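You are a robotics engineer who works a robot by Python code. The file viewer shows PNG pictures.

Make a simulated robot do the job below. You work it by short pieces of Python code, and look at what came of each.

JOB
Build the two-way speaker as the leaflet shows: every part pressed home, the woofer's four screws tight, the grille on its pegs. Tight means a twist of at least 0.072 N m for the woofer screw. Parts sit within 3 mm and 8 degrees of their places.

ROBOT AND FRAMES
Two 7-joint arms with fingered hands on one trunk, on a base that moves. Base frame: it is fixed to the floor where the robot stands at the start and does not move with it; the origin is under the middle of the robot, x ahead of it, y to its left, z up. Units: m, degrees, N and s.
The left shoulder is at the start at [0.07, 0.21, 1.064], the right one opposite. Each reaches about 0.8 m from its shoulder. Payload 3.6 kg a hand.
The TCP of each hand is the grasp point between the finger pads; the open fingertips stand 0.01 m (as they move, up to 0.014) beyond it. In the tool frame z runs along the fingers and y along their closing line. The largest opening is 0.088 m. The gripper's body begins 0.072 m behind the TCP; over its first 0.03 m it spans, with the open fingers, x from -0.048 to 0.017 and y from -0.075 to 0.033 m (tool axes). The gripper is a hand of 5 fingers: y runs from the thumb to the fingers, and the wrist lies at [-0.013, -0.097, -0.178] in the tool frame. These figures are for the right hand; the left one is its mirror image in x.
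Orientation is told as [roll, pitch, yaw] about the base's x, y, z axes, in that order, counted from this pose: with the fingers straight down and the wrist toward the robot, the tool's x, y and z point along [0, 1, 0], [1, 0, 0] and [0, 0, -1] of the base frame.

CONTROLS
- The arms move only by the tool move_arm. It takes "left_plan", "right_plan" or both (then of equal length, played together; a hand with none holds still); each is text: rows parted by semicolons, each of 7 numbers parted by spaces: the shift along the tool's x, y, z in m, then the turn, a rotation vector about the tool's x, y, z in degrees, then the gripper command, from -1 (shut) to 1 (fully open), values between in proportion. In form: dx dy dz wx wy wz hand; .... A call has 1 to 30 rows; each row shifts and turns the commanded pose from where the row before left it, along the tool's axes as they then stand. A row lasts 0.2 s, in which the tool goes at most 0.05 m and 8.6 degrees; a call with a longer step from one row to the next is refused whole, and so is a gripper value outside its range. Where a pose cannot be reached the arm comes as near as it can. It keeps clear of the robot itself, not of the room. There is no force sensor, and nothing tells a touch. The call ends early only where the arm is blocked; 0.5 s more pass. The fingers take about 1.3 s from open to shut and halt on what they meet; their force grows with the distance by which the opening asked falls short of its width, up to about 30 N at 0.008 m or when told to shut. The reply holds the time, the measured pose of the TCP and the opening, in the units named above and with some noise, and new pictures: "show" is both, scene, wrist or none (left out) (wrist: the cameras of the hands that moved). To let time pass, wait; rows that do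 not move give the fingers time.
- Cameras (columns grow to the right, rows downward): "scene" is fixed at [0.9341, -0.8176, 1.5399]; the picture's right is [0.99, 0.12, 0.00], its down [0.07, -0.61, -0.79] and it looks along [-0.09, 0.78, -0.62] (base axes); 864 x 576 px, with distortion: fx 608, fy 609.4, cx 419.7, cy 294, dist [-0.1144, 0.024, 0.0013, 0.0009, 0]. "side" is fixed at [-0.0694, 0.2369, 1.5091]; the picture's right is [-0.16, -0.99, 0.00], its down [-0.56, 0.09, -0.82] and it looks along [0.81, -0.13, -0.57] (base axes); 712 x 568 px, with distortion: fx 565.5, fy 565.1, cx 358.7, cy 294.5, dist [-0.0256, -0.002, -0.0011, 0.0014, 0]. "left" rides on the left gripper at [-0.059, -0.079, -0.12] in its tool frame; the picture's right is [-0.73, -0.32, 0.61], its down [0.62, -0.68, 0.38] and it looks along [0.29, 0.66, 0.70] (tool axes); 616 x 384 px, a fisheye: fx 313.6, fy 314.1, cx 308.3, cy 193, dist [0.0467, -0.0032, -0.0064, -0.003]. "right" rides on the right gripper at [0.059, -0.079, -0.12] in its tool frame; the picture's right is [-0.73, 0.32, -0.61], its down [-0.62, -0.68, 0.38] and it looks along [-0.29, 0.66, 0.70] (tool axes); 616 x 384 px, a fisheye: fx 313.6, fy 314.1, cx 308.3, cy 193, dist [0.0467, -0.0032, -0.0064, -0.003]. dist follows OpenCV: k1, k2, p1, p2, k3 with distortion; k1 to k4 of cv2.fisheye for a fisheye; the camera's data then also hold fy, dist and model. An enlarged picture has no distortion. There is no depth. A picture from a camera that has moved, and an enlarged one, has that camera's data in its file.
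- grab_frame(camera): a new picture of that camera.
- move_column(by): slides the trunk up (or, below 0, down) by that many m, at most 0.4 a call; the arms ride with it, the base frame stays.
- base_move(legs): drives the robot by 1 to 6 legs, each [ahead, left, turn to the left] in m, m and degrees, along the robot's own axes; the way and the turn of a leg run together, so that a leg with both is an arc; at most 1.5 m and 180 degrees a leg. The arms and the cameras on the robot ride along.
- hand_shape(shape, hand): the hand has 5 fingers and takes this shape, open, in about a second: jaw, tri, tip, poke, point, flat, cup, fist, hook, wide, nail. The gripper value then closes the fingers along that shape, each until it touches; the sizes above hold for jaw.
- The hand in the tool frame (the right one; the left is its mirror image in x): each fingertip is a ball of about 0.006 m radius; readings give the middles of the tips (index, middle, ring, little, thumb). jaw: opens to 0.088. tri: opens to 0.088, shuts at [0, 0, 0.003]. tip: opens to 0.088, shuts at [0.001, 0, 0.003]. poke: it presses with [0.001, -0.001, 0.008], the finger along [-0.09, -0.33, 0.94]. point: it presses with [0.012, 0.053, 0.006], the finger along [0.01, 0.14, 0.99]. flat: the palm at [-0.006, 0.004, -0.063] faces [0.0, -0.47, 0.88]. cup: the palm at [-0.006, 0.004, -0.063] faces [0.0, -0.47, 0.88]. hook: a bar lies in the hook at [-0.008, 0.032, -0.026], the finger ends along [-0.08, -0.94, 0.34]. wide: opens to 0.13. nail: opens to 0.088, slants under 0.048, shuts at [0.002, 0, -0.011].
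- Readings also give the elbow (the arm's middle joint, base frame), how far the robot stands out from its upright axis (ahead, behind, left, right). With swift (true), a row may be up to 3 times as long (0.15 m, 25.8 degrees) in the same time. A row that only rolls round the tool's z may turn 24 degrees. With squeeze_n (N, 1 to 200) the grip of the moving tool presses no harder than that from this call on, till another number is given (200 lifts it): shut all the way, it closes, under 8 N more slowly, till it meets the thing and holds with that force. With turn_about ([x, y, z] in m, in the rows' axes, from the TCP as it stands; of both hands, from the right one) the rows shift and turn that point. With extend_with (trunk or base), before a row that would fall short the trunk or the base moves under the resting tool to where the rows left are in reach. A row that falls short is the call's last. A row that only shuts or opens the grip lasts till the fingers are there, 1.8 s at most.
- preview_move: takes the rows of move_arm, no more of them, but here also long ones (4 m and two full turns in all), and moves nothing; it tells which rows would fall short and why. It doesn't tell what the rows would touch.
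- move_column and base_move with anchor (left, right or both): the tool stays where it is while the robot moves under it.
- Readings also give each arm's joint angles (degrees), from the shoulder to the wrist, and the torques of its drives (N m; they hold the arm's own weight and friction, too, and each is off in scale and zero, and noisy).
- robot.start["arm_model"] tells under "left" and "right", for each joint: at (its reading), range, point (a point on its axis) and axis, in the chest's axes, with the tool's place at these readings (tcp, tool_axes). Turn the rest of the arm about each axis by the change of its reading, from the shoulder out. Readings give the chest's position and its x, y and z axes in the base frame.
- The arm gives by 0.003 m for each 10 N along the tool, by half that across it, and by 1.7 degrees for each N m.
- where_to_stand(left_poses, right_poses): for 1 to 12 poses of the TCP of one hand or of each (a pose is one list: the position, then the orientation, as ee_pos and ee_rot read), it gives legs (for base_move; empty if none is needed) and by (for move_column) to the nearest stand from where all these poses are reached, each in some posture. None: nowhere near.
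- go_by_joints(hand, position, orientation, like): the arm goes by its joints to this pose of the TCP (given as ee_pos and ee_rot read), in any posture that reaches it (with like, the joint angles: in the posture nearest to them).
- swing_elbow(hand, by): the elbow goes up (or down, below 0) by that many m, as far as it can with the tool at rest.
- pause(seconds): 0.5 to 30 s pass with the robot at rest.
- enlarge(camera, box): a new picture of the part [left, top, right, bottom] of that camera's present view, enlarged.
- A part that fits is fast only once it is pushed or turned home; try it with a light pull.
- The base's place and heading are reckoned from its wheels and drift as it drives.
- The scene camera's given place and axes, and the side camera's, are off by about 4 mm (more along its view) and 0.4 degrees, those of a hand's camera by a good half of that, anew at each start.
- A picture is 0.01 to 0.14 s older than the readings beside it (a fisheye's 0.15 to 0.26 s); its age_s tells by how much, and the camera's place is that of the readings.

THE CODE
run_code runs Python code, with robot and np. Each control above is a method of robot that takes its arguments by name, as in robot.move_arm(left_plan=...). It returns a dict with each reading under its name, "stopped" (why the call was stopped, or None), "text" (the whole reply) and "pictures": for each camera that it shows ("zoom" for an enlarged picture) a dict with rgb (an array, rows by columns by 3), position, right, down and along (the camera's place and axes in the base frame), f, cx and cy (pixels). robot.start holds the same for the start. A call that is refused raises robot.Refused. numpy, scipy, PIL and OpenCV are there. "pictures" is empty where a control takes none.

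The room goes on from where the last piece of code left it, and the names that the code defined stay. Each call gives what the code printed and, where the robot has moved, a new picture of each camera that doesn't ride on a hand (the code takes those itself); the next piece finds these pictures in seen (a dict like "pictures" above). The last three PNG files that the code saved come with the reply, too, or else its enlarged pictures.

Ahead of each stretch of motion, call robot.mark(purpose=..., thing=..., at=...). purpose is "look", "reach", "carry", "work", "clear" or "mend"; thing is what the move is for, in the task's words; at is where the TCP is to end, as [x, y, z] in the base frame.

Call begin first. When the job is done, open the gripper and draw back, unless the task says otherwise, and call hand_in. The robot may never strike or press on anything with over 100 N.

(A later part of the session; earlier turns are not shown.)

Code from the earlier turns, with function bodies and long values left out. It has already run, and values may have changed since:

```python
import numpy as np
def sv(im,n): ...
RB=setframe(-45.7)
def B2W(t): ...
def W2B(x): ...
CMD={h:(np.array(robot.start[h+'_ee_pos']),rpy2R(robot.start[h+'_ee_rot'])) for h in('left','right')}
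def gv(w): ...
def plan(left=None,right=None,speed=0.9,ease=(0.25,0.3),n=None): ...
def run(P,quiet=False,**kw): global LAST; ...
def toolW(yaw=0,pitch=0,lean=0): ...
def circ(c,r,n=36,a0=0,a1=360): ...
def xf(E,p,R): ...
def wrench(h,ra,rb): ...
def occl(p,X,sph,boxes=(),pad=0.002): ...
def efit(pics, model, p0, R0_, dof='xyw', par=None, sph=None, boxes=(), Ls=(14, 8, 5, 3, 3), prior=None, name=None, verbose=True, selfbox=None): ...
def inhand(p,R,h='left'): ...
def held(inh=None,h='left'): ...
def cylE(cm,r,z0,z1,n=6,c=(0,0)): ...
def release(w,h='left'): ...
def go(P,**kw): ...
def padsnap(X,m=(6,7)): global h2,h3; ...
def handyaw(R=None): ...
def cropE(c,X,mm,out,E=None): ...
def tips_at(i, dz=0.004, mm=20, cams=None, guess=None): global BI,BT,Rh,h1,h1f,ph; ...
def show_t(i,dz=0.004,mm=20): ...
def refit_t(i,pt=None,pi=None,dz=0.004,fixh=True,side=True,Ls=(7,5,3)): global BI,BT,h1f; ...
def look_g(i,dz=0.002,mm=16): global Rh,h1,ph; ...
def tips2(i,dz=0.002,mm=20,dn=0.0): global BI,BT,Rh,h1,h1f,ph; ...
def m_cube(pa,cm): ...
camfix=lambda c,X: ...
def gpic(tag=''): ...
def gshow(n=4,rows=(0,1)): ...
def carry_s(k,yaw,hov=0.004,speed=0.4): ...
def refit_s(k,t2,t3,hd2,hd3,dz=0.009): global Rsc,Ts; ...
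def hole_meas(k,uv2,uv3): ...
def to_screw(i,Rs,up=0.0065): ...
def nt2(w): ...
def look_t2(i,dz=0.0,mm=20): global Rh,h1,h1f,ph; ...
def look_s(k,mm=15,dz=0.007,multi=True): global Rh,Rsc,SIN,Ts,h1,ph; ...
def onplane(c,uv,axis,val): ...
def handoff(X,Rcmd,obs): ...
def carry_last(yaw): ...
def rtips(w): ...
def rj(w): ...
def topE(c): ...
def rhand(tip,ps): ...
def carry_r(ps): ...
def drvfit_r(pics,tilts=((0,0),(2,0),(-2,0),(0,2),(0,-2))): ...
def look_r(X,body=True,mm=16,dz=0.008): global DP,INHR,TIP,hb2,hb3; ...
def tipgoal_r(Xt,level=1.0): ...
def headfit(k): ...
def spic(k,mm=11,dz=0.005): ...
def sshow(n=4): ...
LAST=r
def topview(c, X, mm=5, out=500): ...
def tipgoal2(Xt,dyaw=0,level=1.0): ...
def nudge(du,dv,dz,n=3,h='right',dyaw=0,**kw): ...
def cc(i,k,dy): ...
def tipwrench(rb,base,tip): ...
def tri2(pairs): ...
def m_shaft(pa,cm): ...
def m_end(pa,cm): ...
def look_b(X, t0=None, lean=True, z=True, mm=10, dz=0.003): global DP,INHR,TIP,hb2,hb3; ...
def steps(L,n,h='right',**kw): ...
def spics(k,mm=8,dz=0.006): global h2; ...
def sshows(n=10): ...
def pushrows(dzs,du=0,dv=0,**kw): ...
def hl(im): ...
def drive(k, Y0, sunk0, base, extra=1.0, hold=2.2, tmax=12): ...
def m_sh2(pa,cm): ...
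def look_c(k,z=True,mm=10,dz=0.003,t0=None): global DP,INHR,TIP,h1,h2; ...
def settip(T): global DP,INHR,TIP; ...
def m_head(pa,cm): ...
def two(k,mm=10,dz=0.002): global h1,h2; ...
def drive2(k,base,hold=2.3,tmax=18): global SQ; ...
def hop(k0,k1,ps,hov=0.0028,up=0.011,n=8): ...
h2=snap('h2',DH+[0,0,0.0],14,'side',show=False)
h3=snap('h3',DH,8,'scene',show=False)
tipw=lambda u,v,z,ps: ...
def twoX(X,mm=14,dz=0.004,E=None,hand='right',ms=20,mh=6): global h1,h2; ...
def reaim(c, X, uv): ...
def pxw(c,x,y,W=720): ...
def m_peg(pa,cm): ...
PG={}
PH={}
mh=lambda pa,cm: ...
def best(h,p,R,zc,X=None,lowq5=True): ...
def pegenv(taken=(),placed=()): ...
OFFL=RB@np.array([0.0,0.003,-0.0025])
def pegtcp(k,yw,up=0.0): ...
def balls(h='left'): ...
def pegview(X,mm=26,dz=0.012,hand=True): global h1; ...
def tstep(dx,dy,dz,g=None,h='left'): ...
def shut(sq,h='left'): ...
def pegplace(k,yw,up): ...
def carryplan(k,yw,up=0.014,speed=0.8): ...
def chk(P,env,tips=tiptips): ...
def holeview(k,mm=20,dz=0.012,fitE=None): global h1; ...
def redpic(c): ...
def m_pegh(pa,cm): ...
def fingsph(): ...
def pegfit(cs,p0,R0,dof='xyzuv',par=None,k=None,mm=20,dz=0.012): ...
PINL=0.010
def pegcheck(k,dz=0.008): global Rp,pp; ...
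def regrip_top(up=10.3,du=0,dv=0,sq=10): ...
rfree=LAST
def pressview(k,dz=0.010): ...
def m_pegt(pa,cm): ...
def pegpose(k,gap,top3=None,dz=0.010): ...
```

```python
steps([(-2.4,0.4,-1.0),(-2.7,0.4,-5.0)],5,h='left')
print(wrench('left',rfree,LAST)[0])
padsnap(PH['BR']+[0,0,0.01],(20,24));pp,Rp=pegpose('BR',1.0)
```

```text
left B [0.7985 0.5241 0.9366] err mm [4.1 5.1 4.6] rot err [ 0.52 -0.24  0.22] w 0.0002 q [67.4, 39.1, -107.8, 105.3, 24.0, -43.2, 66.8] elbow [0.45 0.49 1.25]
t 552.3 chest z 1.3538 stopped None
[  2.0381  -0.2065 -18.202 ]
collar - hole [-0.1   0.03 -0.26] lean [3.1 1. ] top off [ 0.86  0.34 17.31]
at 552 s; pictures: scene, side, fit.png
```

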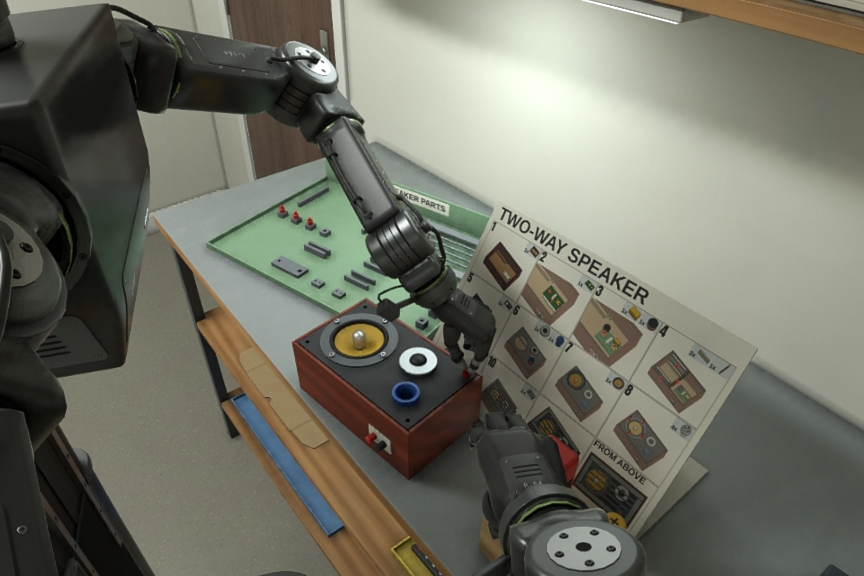

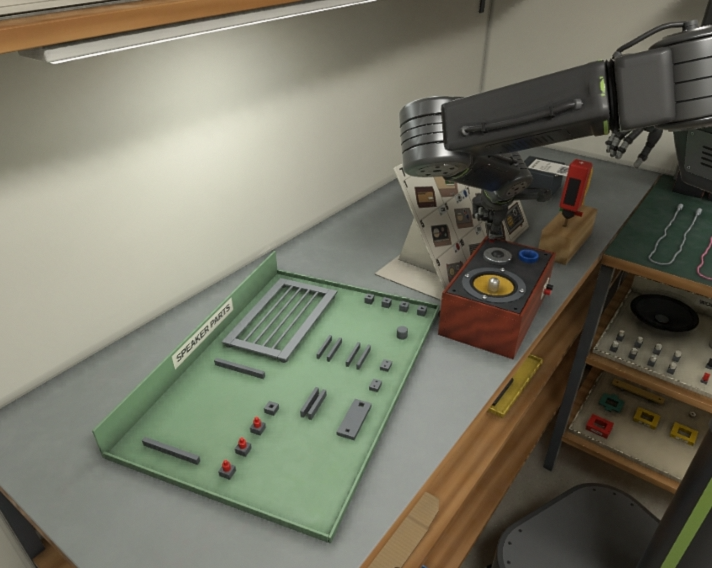

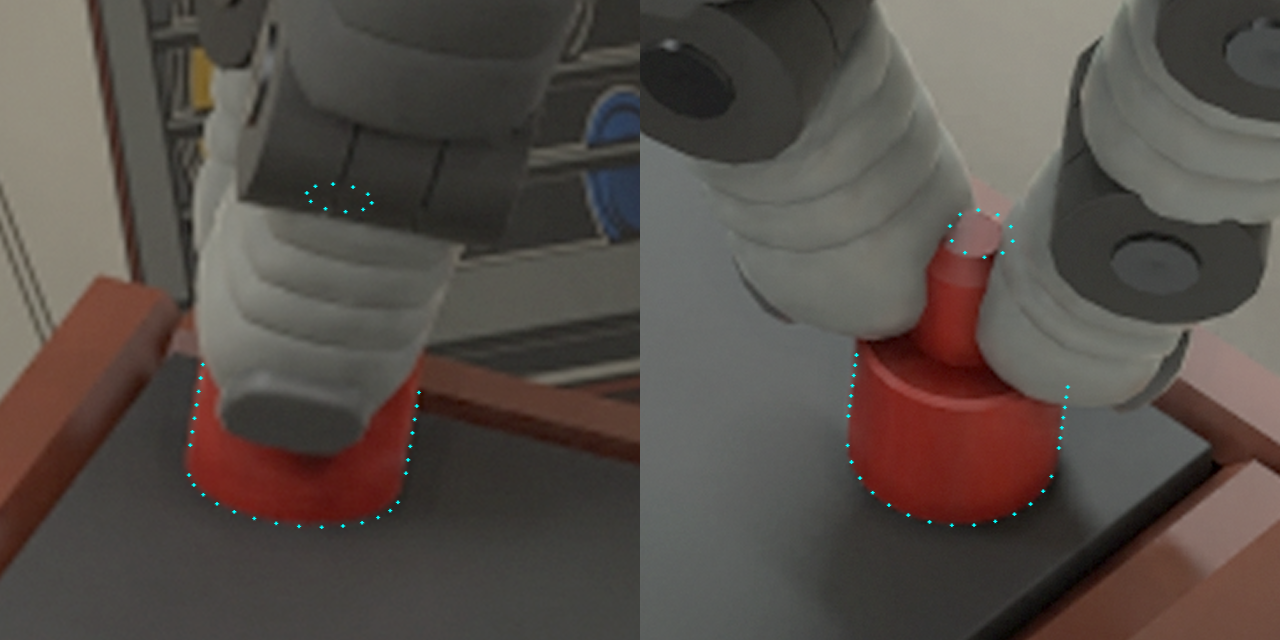

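```python
steps([(1.7,0.2,9.3)],3,h='left')
print(wrench('left',rfree,LAST)[0])
padsnap(PH['BR']+[0,0,0.01],(20,24));pp,Rp=pegpose('BR',0.0)
```

```text
left B [0.7973 0.524  0.9387] err mm [ 1.2  4.8 -2.6] rot err [0.21 0.18 0.14] w 0.0002 q [67.8, 39.2, -107.9, 106.0, 24.8, -43.9, 66.5] elbow [0.45 0.49 1.25]
t 553.5 chest z 1.3528 stopped None
[ 0.7615 -1.1578 -1.3921]
collar - hole [-0.16  0.05 -0.22] lean [ 2.2 -1.4] top off [ 0.53 -0.38 17.36]
at 554 s; pictures: scene, side, fit.png
```

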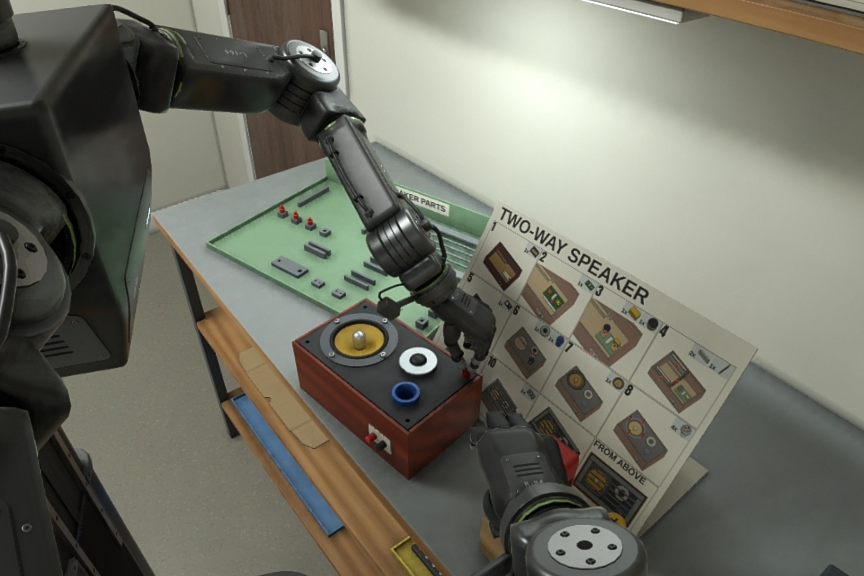

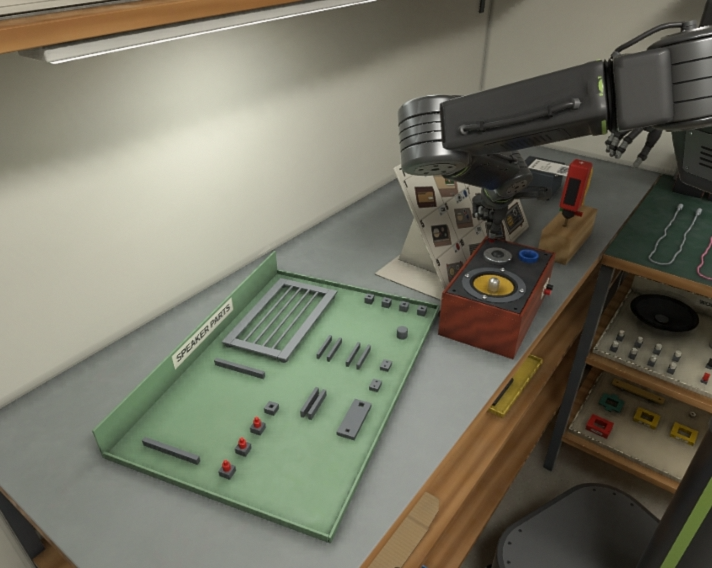

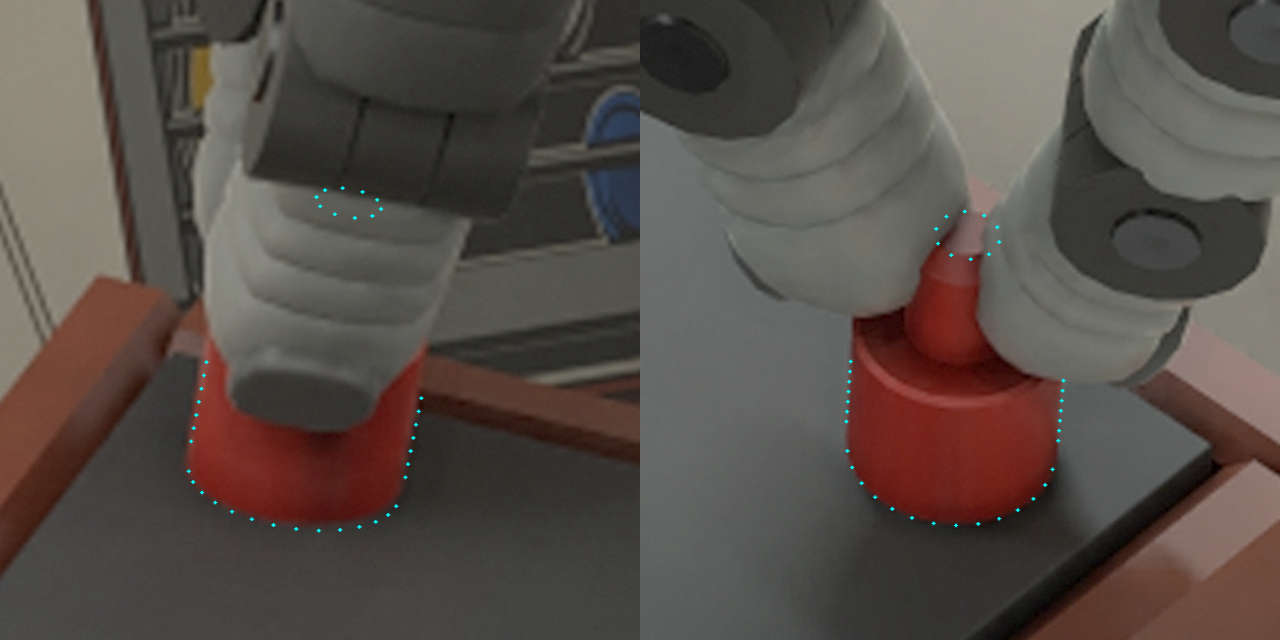

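```python
def pegtcp(k,yw,up=0.0):
    R=toolW(yw);return PG[k]+[0,0,0.0093+up]-R@np.array([0.0003,-0.0006,0])-OFFL,R
def fetchplan(k,yw,speed=0.85):
    pc,Rc=CMD['left'];y0=handyaw(Rc);g=pegtcp(k,yw);a=W2B(pc);b=W2B(g[0]);G=gv(0.026)
    pt=lambda t,z:B2W([a[0]+(b[0]-a[0])*t,a[1]+(b[1]-a[1])*t,z])
    tm=min(0.6,max(0.2,(a[0]-0.52)/(a[0]-b[0])+0.1))
    w=[(pc+[0,0,0.016],Rc,G),(pt(0.1,0.972),toolW(y0+(yw-y0)*0.08),G),(pt(tm,0.968),toolW(y0+(yw-y0)*(tm-0.03)),G),(pt(0.92,0.895),toolW(y0+(yw-y0)*0.93),G),(g[0]+[0,0,0.022],g[1],G),(g[0],g[1],G)]
    return plan(left=w,speed=speed,ease=(0.3,0.35))
robot.mark(purpose='clear',thing='first peg',at=[float(x) for x in CMD['left'][0]+[0,0,0.016]])
run({'left':release(0.022,'left')},quiet=True)
P=fetchplan('p3',42)
chk(P,pegenv(('p4',),('BR',)))
for p,R,g_ in P['left']: print(np.round(W2B(p),3),round(handyaw(R)),end=';')
padsnap(PH['BR']+[0,0,0.01],(20,24));pp,Rp=pegpose('BR',0.0)
```

```text
n22 [48, 75, -116, 62, 25, -20, 129] err0.2 q6[-49,-20] dq8 q4max124 [0.28 0.39 1.27] every row is in reach ((3.4, 'index', 'p3'), 18)
[0.796 0.519 0.946] -55;[0.795 0.519 0.96 ] -55;[0.774 0.523 0.968] -52;[0.744 0.527 0.972] -49;[0.709 0.533 0.972] -44;[0.669 0.539 0.972] -38;[0.629 0.545 0.971] -32;[0.589 0.551 0.971] -26;[0.548 0.557 0.97 ] -19;[0.508 0.563 0.969] -13;[0.467 0.57  0.968] -6;[0.427 0.576 0.965] 0;[0.388 0.582 0.957] 7;[0.349 0.588 0.945] 14;[0.311 0.594 0.931] 21;[0.275 0.599 0.915] 28;[0.242 0.604 0.901] 33;[0.212 0.609 0.889] 38;[0.187 0.613 0.879] 41;[0.179 0.614 0.863] 42;[0.179 0.614 0.85 ] 42;[0.179 0.614 0.846] 42;collar - hole [-0.38  0.3  -0.31] lean [ 4.  -3.3] top off [ 0.85 -0.7  17.22]
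at 555 s; pictures: scene, side, fit.png
```

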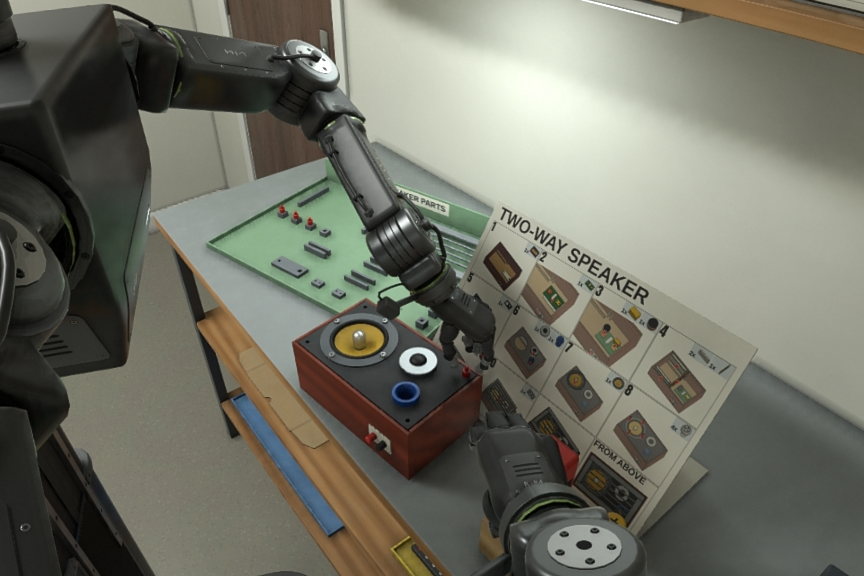

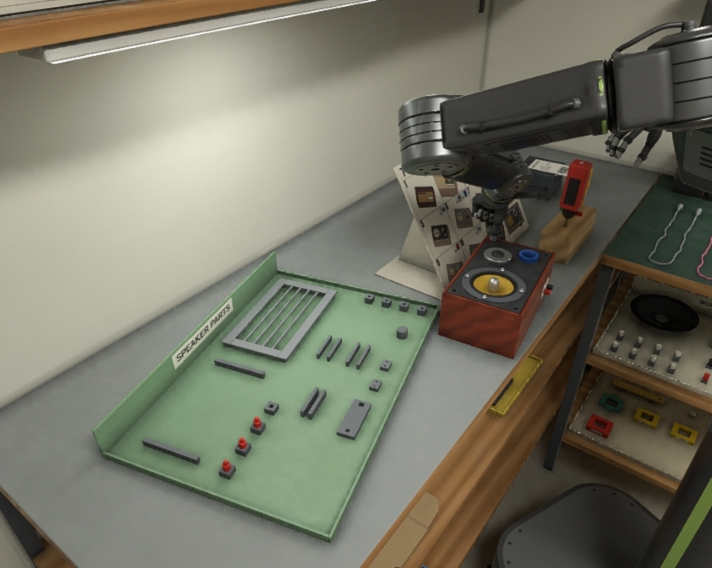

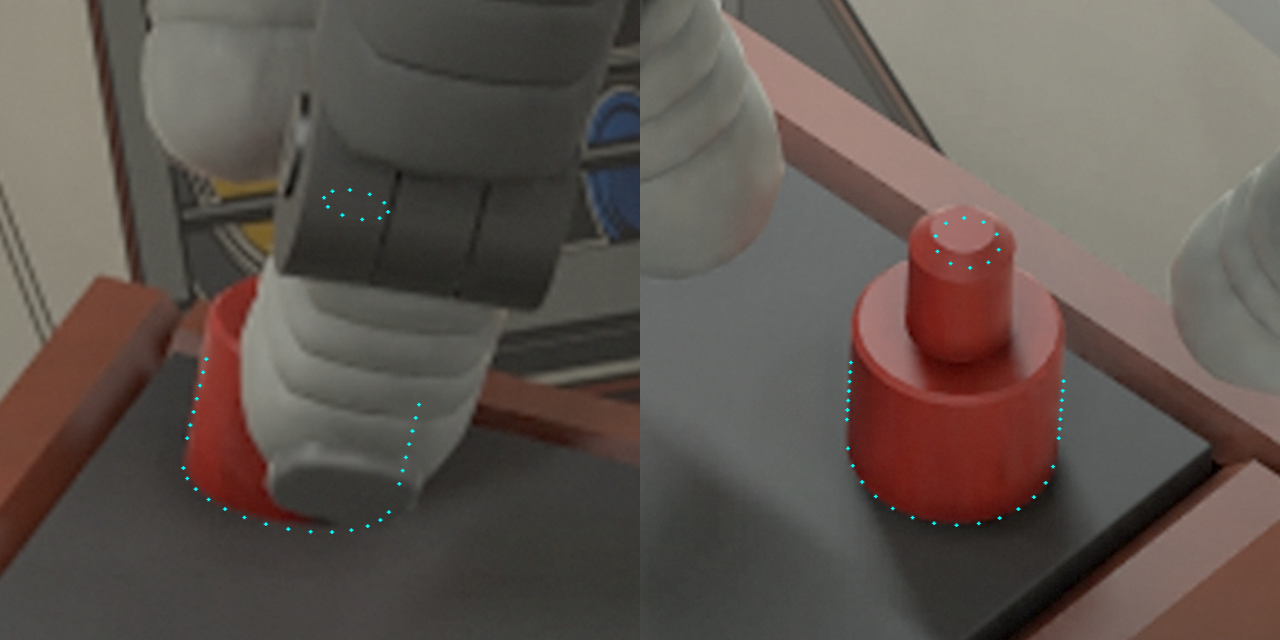

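```python
robot.mark(purpose='reach',thing='second peg',at=[float(x) for x in P['left'][-1][0]+OFFL])
go(P)
pegview(PG['p3'],26,0.008)
print(np.round((np.array(balls())-PG['p3'])@CMD['left'][1]*1000,1))
```

```text
left B [0.1795 0.6174 0.8441] err mm [ 1.   3.5 -2.1] rot err [ 0.38 -0.06 -0.02] w 0.0247 q [47.8, 74.6, -115.4, 62.2, 23.1, -20.5, 130.7] elbow [0.28 0.39 1.27]
t 560.8 chest z 1.3522 stopped None
[[ -1.4 -18.5  -6.7]
 [ -1.2  19.   -7.1]]
at 561 s; pictures: scene, side, fit.png
```

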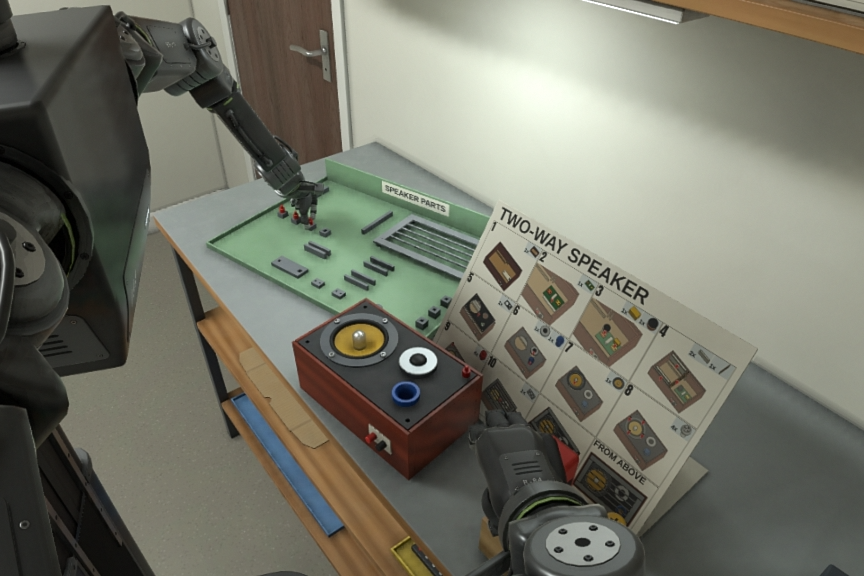

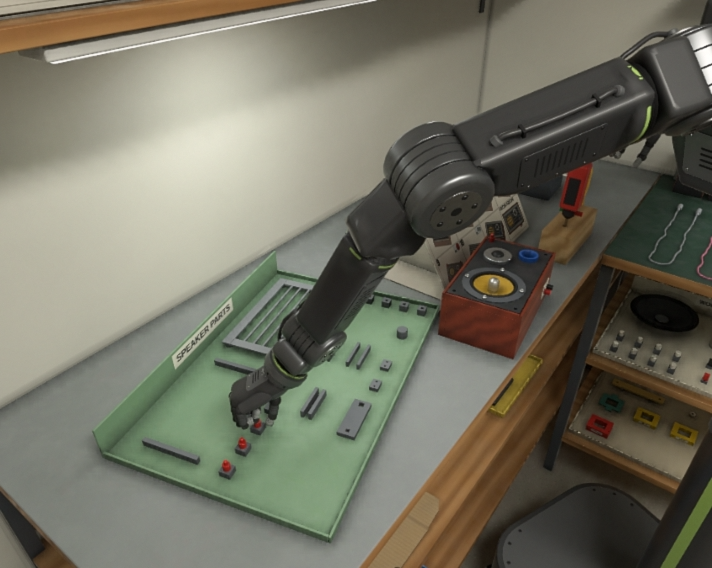

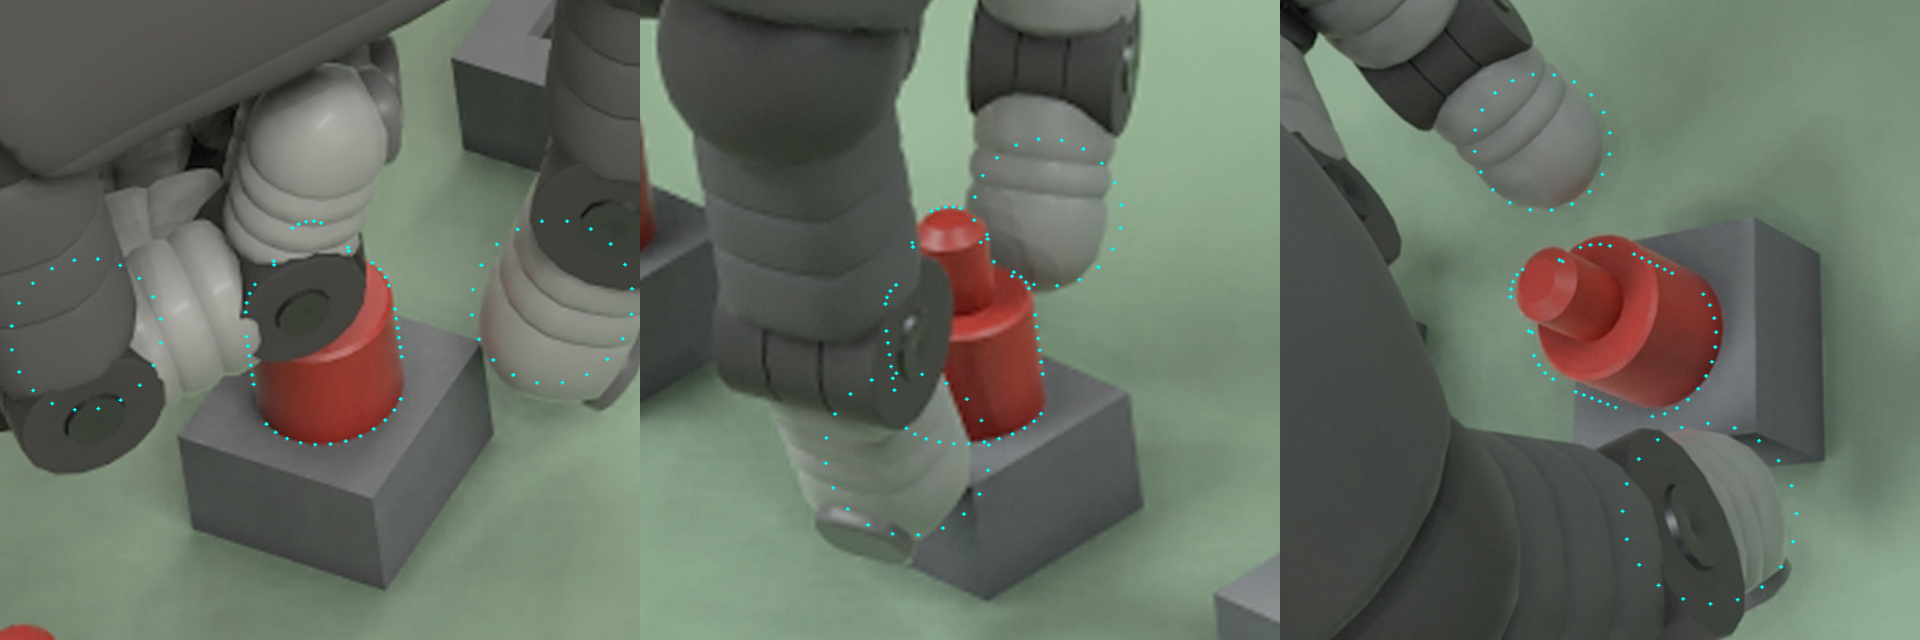

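```python
run({'left':[tstep(0,0,-1.2,gv(0.018))]},quiet=True);shut(12)
pegview(PG['p3'],22,0.008)
print(np.round((np.array(balls())-PG['p3'])@CMD['left'][1]*1000,1))
INH=inhand(PG['p3'],RB,'left');print(np.round(INH[0]*1000,1))
```

```text
left B [0.1799 0.6163 0.8451] err mm [ 1.4  2.4 -2.3] rot err [ 0.36 -0.05  0.02] w 0.0159 q [48.0, 74.9, -115.4, 62.6, 23.2, -20.7, 130.5] elbow [0.28 0.39 1.27]
t 562.5 chest z 1.3522 stopped None
[[-1.1 -9.8 -9.5]
 [-2.3  9.  -8.3]]
[ 1.   0.8 10.7]
at 562 s; pictures: scene, side, fit.png
```

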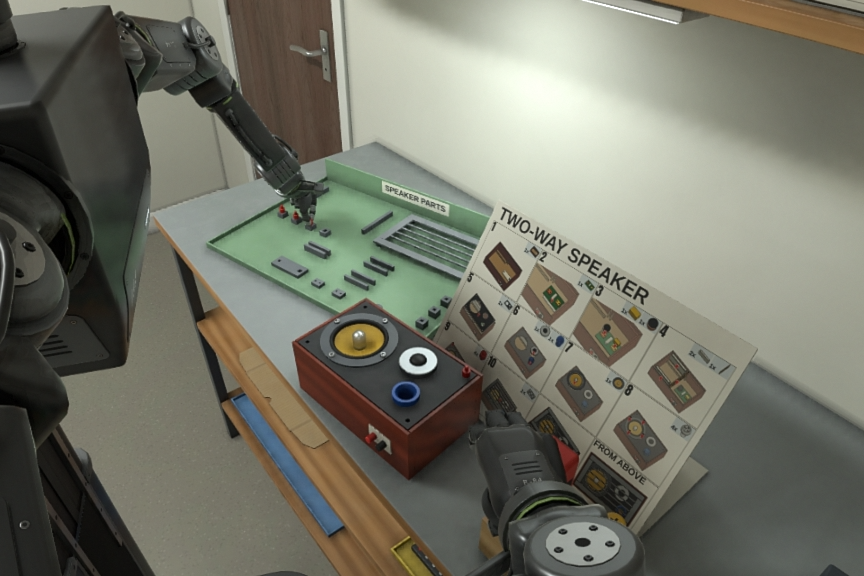

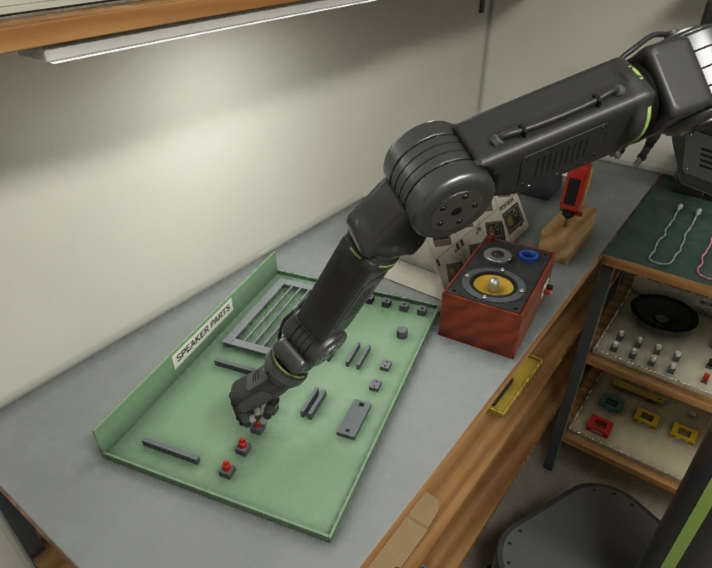

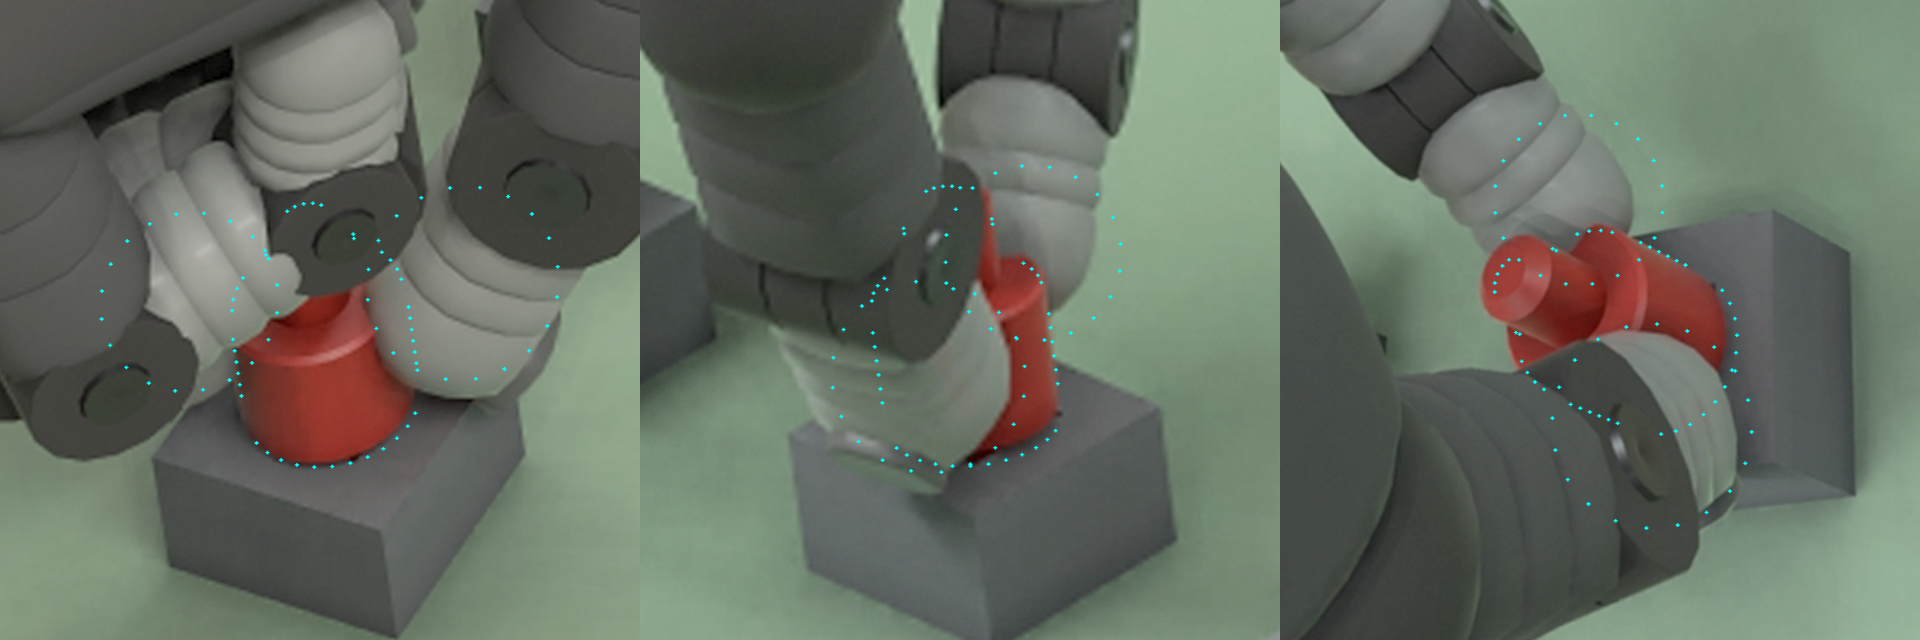

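```python
P=carryplan('FR',-65)
chk(P,pegenv(('p4','p3'),('BR',)))
robot.mark(purpose='carry',thing='second peg',at=[float(x) for x in P['left'][-1][0]+OFFL])
go(P)
def hover(k):
    global pp,Rp,INH
    padsnap(PH[k]+[0,0,0.012],(20,24));p_,R_=held(INH,'left')
    pp,Rp=pegfit([h2,h3],p_,R_,k=k);INH=inhand(pp,Rp,'left');print('in hand',np.round(INH[0]*1000,1))
hover('FR')
```

```text
n26 [62, 35, -108, 120, 16, -56, 68] err0.1 q6[-58,-21] dq8 q4max136 [0.46 0.48 1.22] every row is in reach ((12.6, 'index', 'holdp3'), 0)
left B [0.8153 0.4075 0.945 ] err mm [ 2.9  3.4 -1.8] rot err [0.12 0.26 0.19] w 0.0146 q [61.7, 35.2, -107.8, 119.7, 16.2, -55.5, 67.7] elbow [0.47 0.48 1.22]
t 568.3 chest z 1.3531 stopped None
Traceback (most recent call last):
  File "code435", line 9, in <module>
    hover('FR')
    ~~~~~^^^^^^
  File "code435", line 8, in hover
    pp,Rp=pegfit([h2,h3],p_,R_,k=k);INH=inhand(pp,Rp,'left');print('in hand',np.round(INH[0]*1000,1))
          ~~~~~~^^^^^^^^^^^^^^^^^^^
  File "code425", line 20, in pegfit
    p,R,pa=f_[:3];X=PH[k]
    ^^^^^^
ValueError: not enough values to unpack (expected 3, got 2)
at 568 s; pictures: scene, side, 2386_zoom.png, 2388_zoom.png
```

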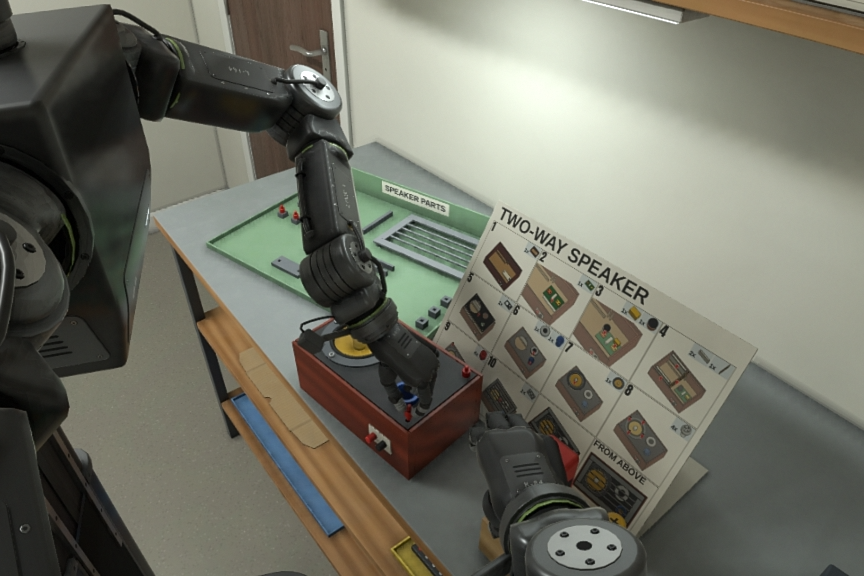

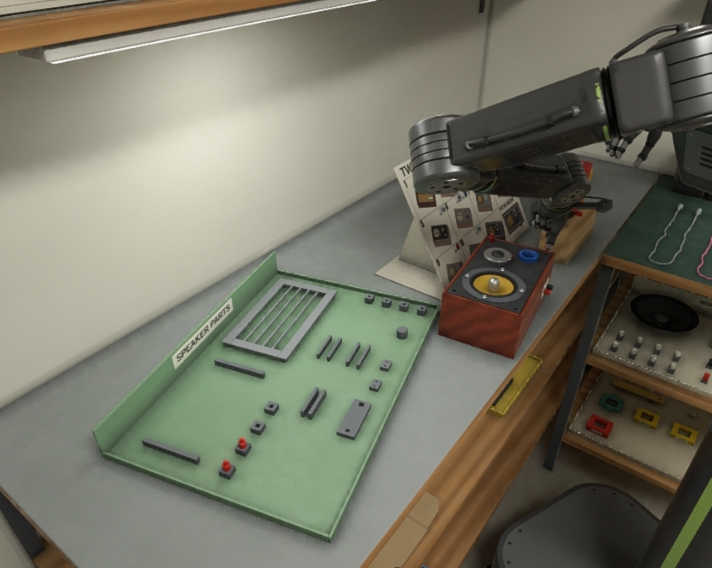

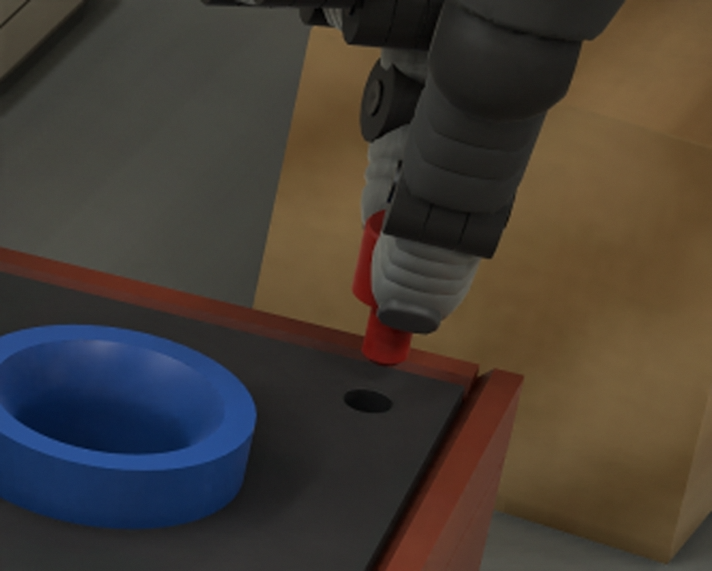

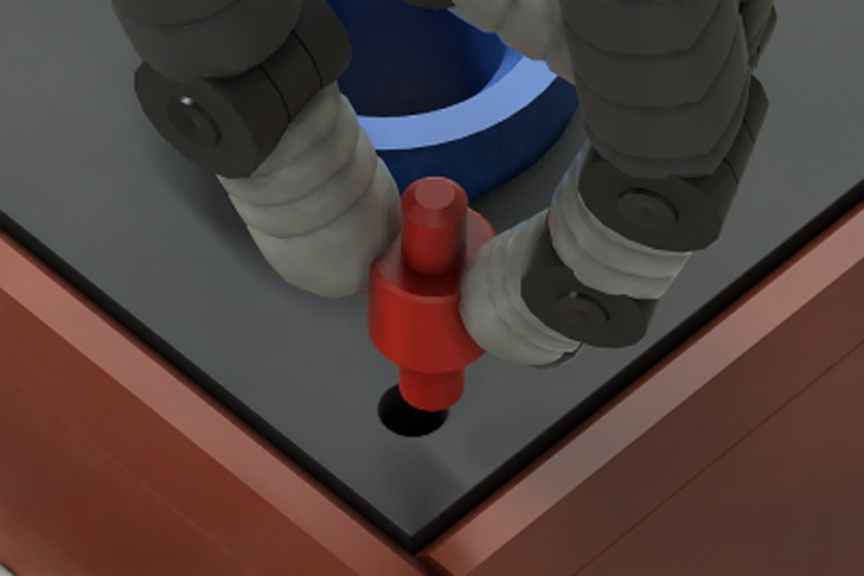

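```python
def pegfit(cs,p0,R0,dof='xyzuv',k=None,mm=20,dz=0.012):
    rs=[redpic(c) for c in cs];S=fingsph()
    f_=efit(rs,m_pegh,p0,R0,dof,sph=[S]*len(rs),Ls=(18,12,8,6,4,3),prior=[0.02]*3+[0.02]*2,verbose=False)
    p,R=f_[:2];X=PH[k]
    print('pin end - hole',np.round(W2B(p-R[:,2]*PINL-X)*1000,2),'collar',np.round(W2B(p-X)*1000,2),'lean',np.round(np.degrees(W2B(R[:,2])[:2]),1))
    def Ef(c):
        E=xf(m_pegh([],(c['position']-p)@R),p,R)[:,:3];return np.vstack([E[~occl(c,E,S,())],xf(circ((0,0,0),0.0032,12),X,RB)[:,:3]])
    sv(np.hstack([cropE(c,X+[0,0,dz],mm,640,Ef(c)) for c in cs]),'fit.png')
    return p,R
hover('FR')
```

```text
pin end - hole [ 2.83 -0.02  4.65] collar [ 3.09  0.08 14.65] lean [1.5 0.6]
in hand [ 0.6  0.8 10.7]
at 568 s; pictures: fit.png
```

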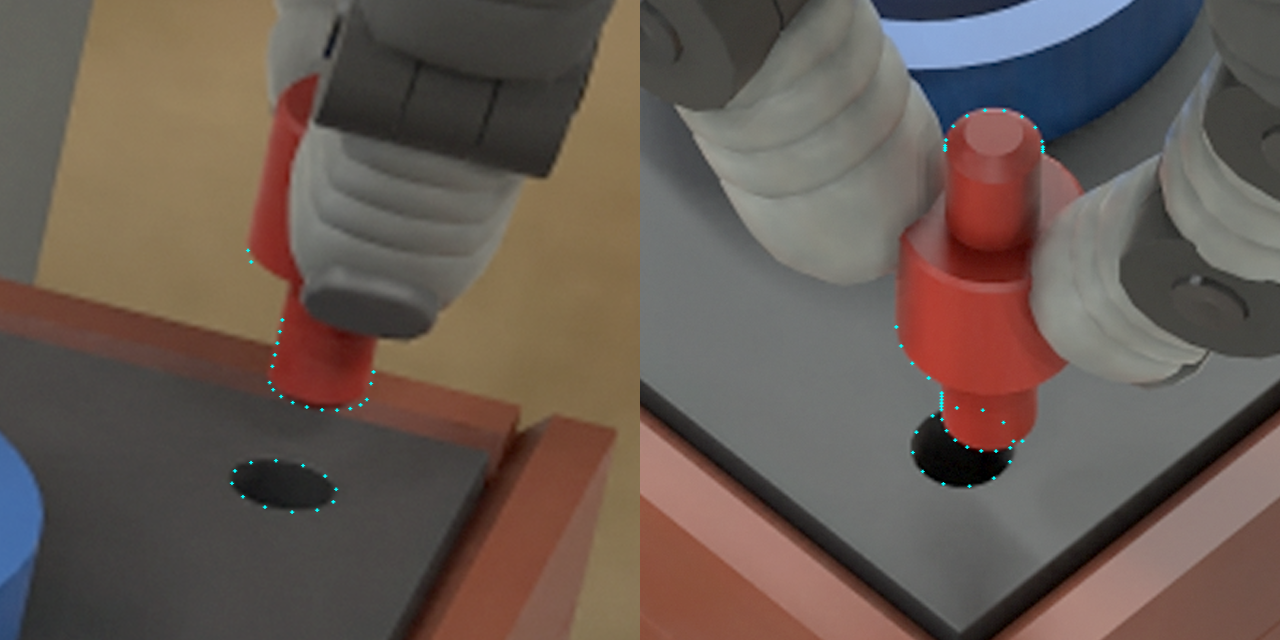

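```python
steps([(-2.9,0,-2.6),(-2.9,0,-4.3)],3,h='left')
rfree=LAST
hover('FR')
```

```text
left B [0.8115 0.4085 0.9404] err mm [ 2.   4.4 -2.2] rot err [0.16 0.2  0.21] w 0.0137 q [62.0, 35.4, -109.1, 119.2, 15.2, -54.5, 68.7] elbow [0.46 0.48 1.22]
t 570.0 chest z 1.3534 stopped None
pin end - hole [-0.87  0.71 -0.77] collar [-0.45  1.08  9.21] lean [2.4 2.1]
in hand [ 0.4  1.1 11.5]
at 570 s; pictures: scene, side, fit.png
```

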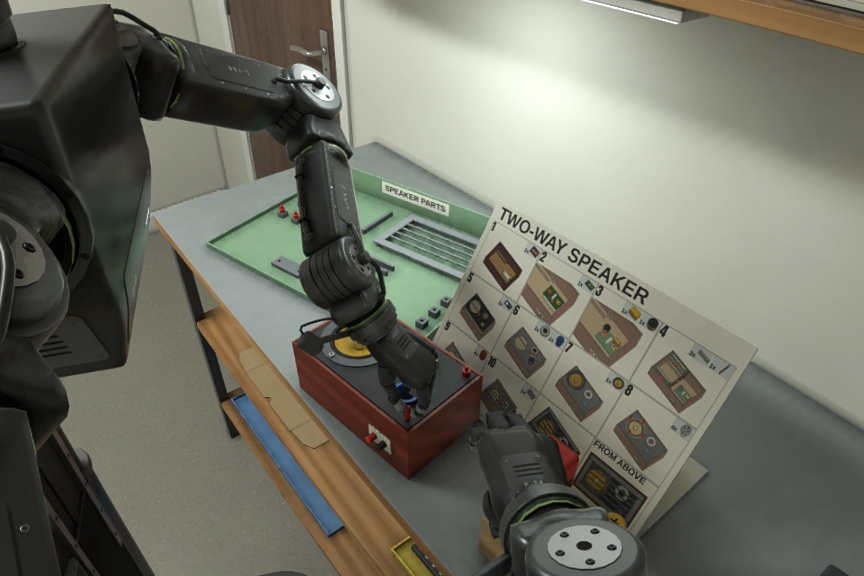

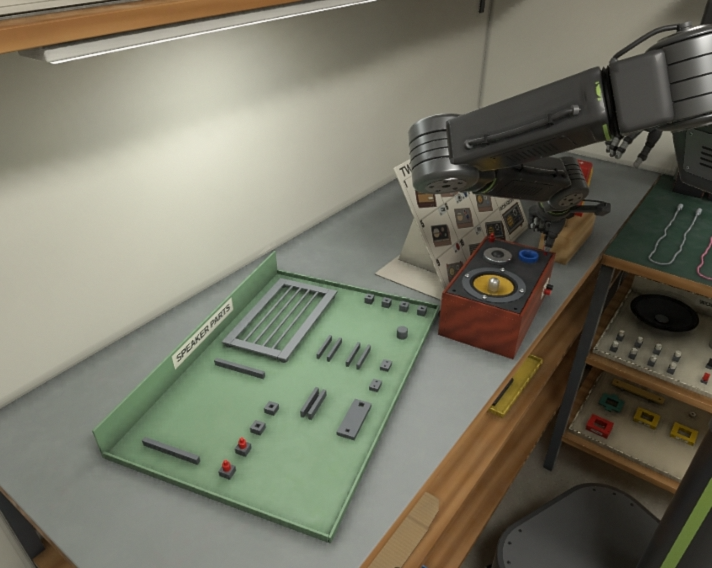

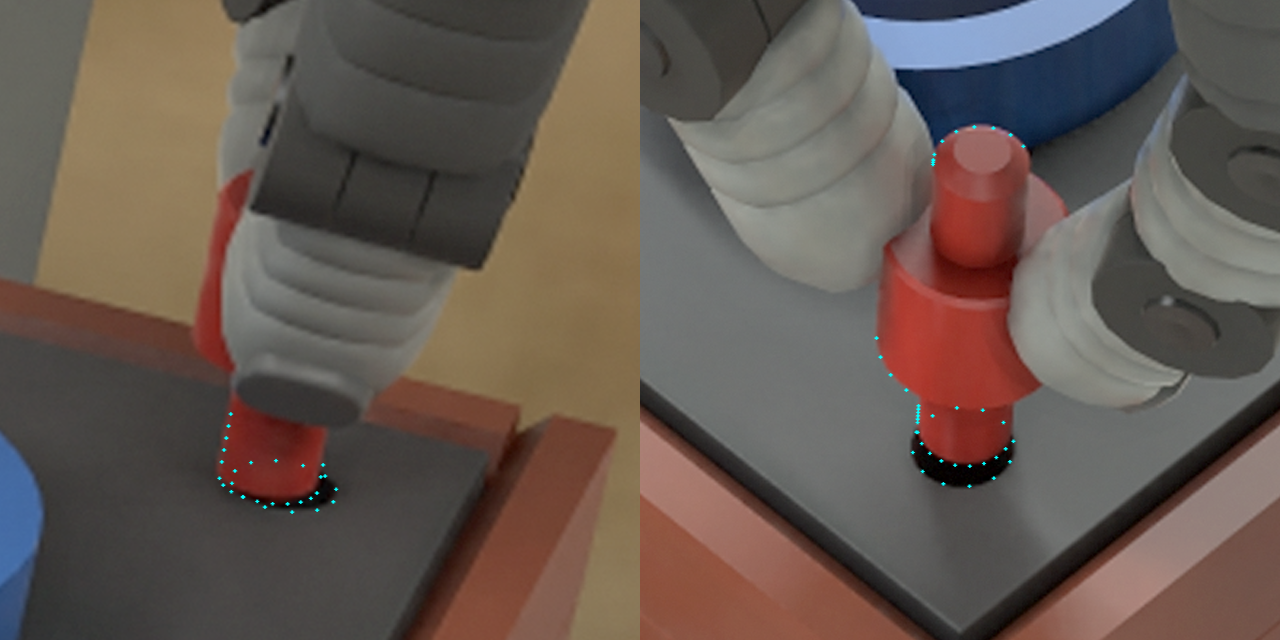

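```python
robot.mark(purpose='work',thing='second peg',at=[float(x) for x in PH['FR']+[0,0,0.011]])
steps([(0.5,-0.9,-1.0),(0.3,-0.9,-4.5),(-0.5,-0.8,-9.5)],6,h='left')
print(wrench('left',rfree,LAST)[0])
padsnap(PH['FR']+[0,0,0.01],(20,24));pp,Rp=pegpose('FR',3.5)
```

```text
left B [0.8116 0.4071 0.9338] err mm [2.6 3.8 0.8] rot err [0.15 0.11 0.32] w 0.0146 q [60.9, 35.2, -109.1, 118.3, 14.0, -53.9, 68.9] elbow [0.46 0.48 1.21]
t 571.3 chest z 1.3535 stopped None
[  1.3305  -2.439  -10.2668]
collar - hole [ 0.   -0.2   3.43] lean [-0.7 -1.3] top off [-0.23 -0.6  21.03]
at 571 s; pictures: scene, side, fit.png
```

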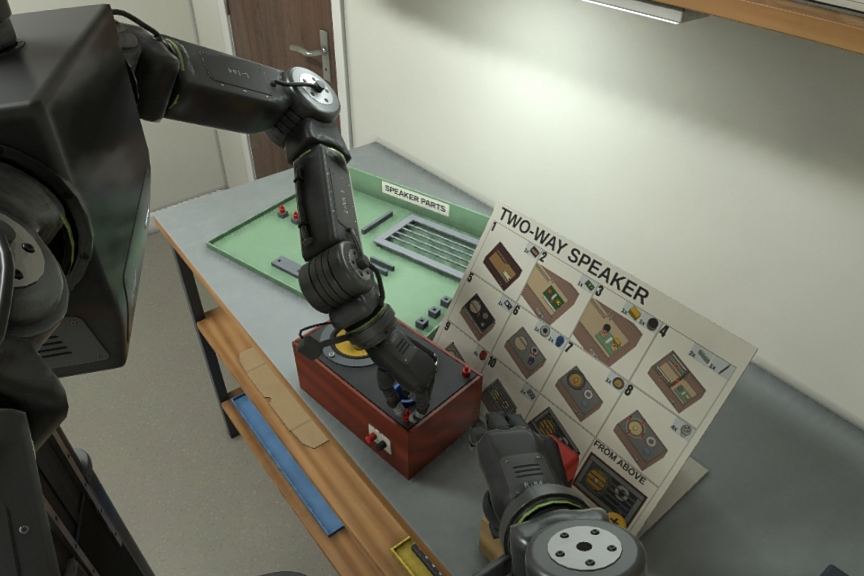

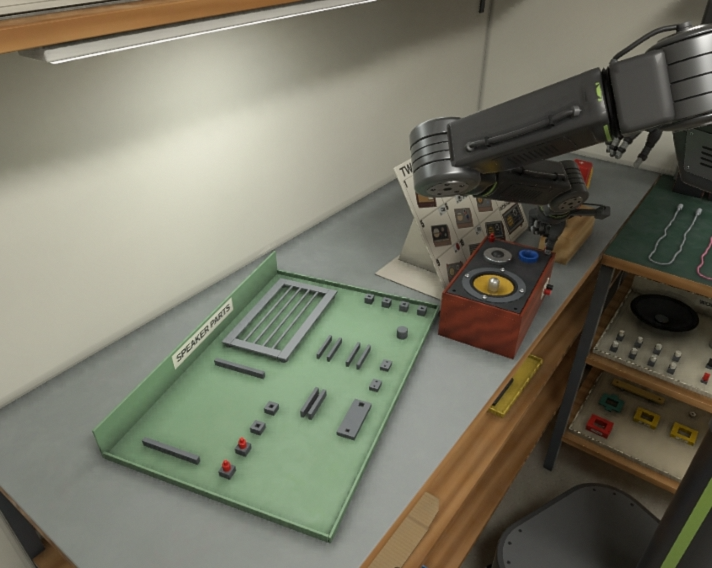

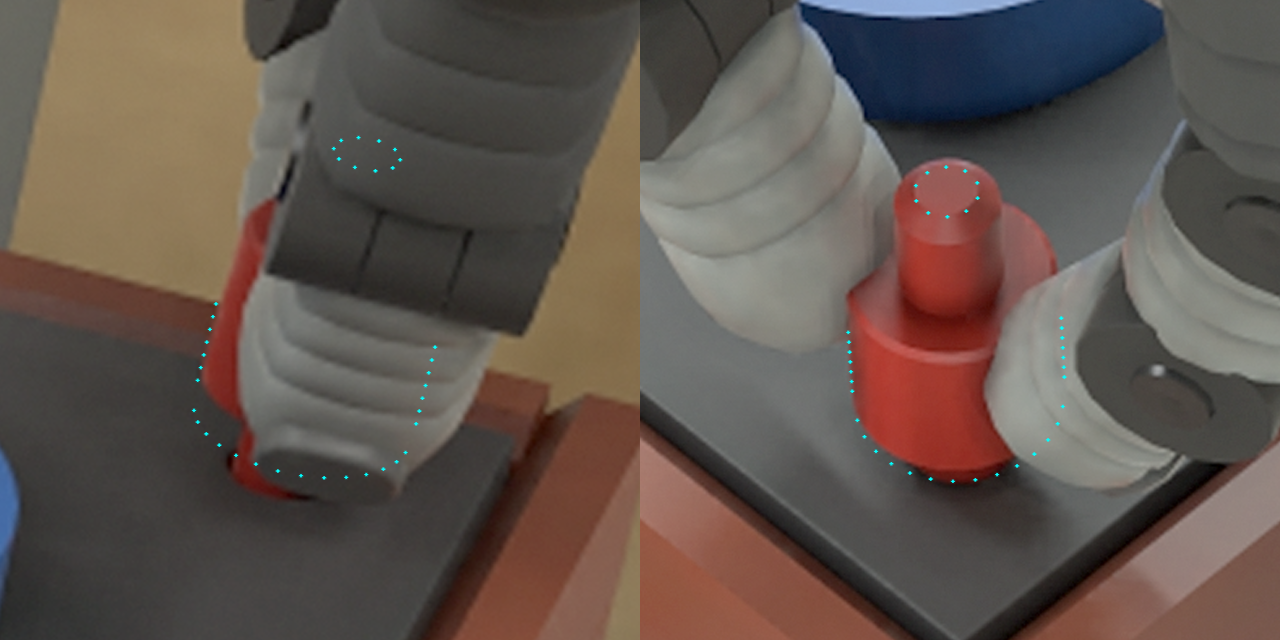

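```python
steps([(-0.3,0.5,-3),(-0.8,0.5,-8.5)],5,h='left')
print(wrench('left',rfree,LAST)[0],np.round((np.array(balls())-PH['FR'])@CMD['left'][1]*1000,1))
pressview('FR')
```

```text
left B [0.8115 0.4071 0.929 ] err mm [3.3 3.3 4.4] rot err [ 0.23 -0.08  0.21] w 0.0156 q [60.2, 35.2, -109.0, 117.3, 13.2, -53.0, 68.9] elbow [0.46 0.48 1.22]
t 572.5 chest z 1.3543 stopped None
[ -1.788   -2.5821 -17.7542] [[ -2.3 -10.8  -8.2]
 [ -2.1   7.4  -8.1]]
at 572 s; pictures: scene, side, fit.png
```

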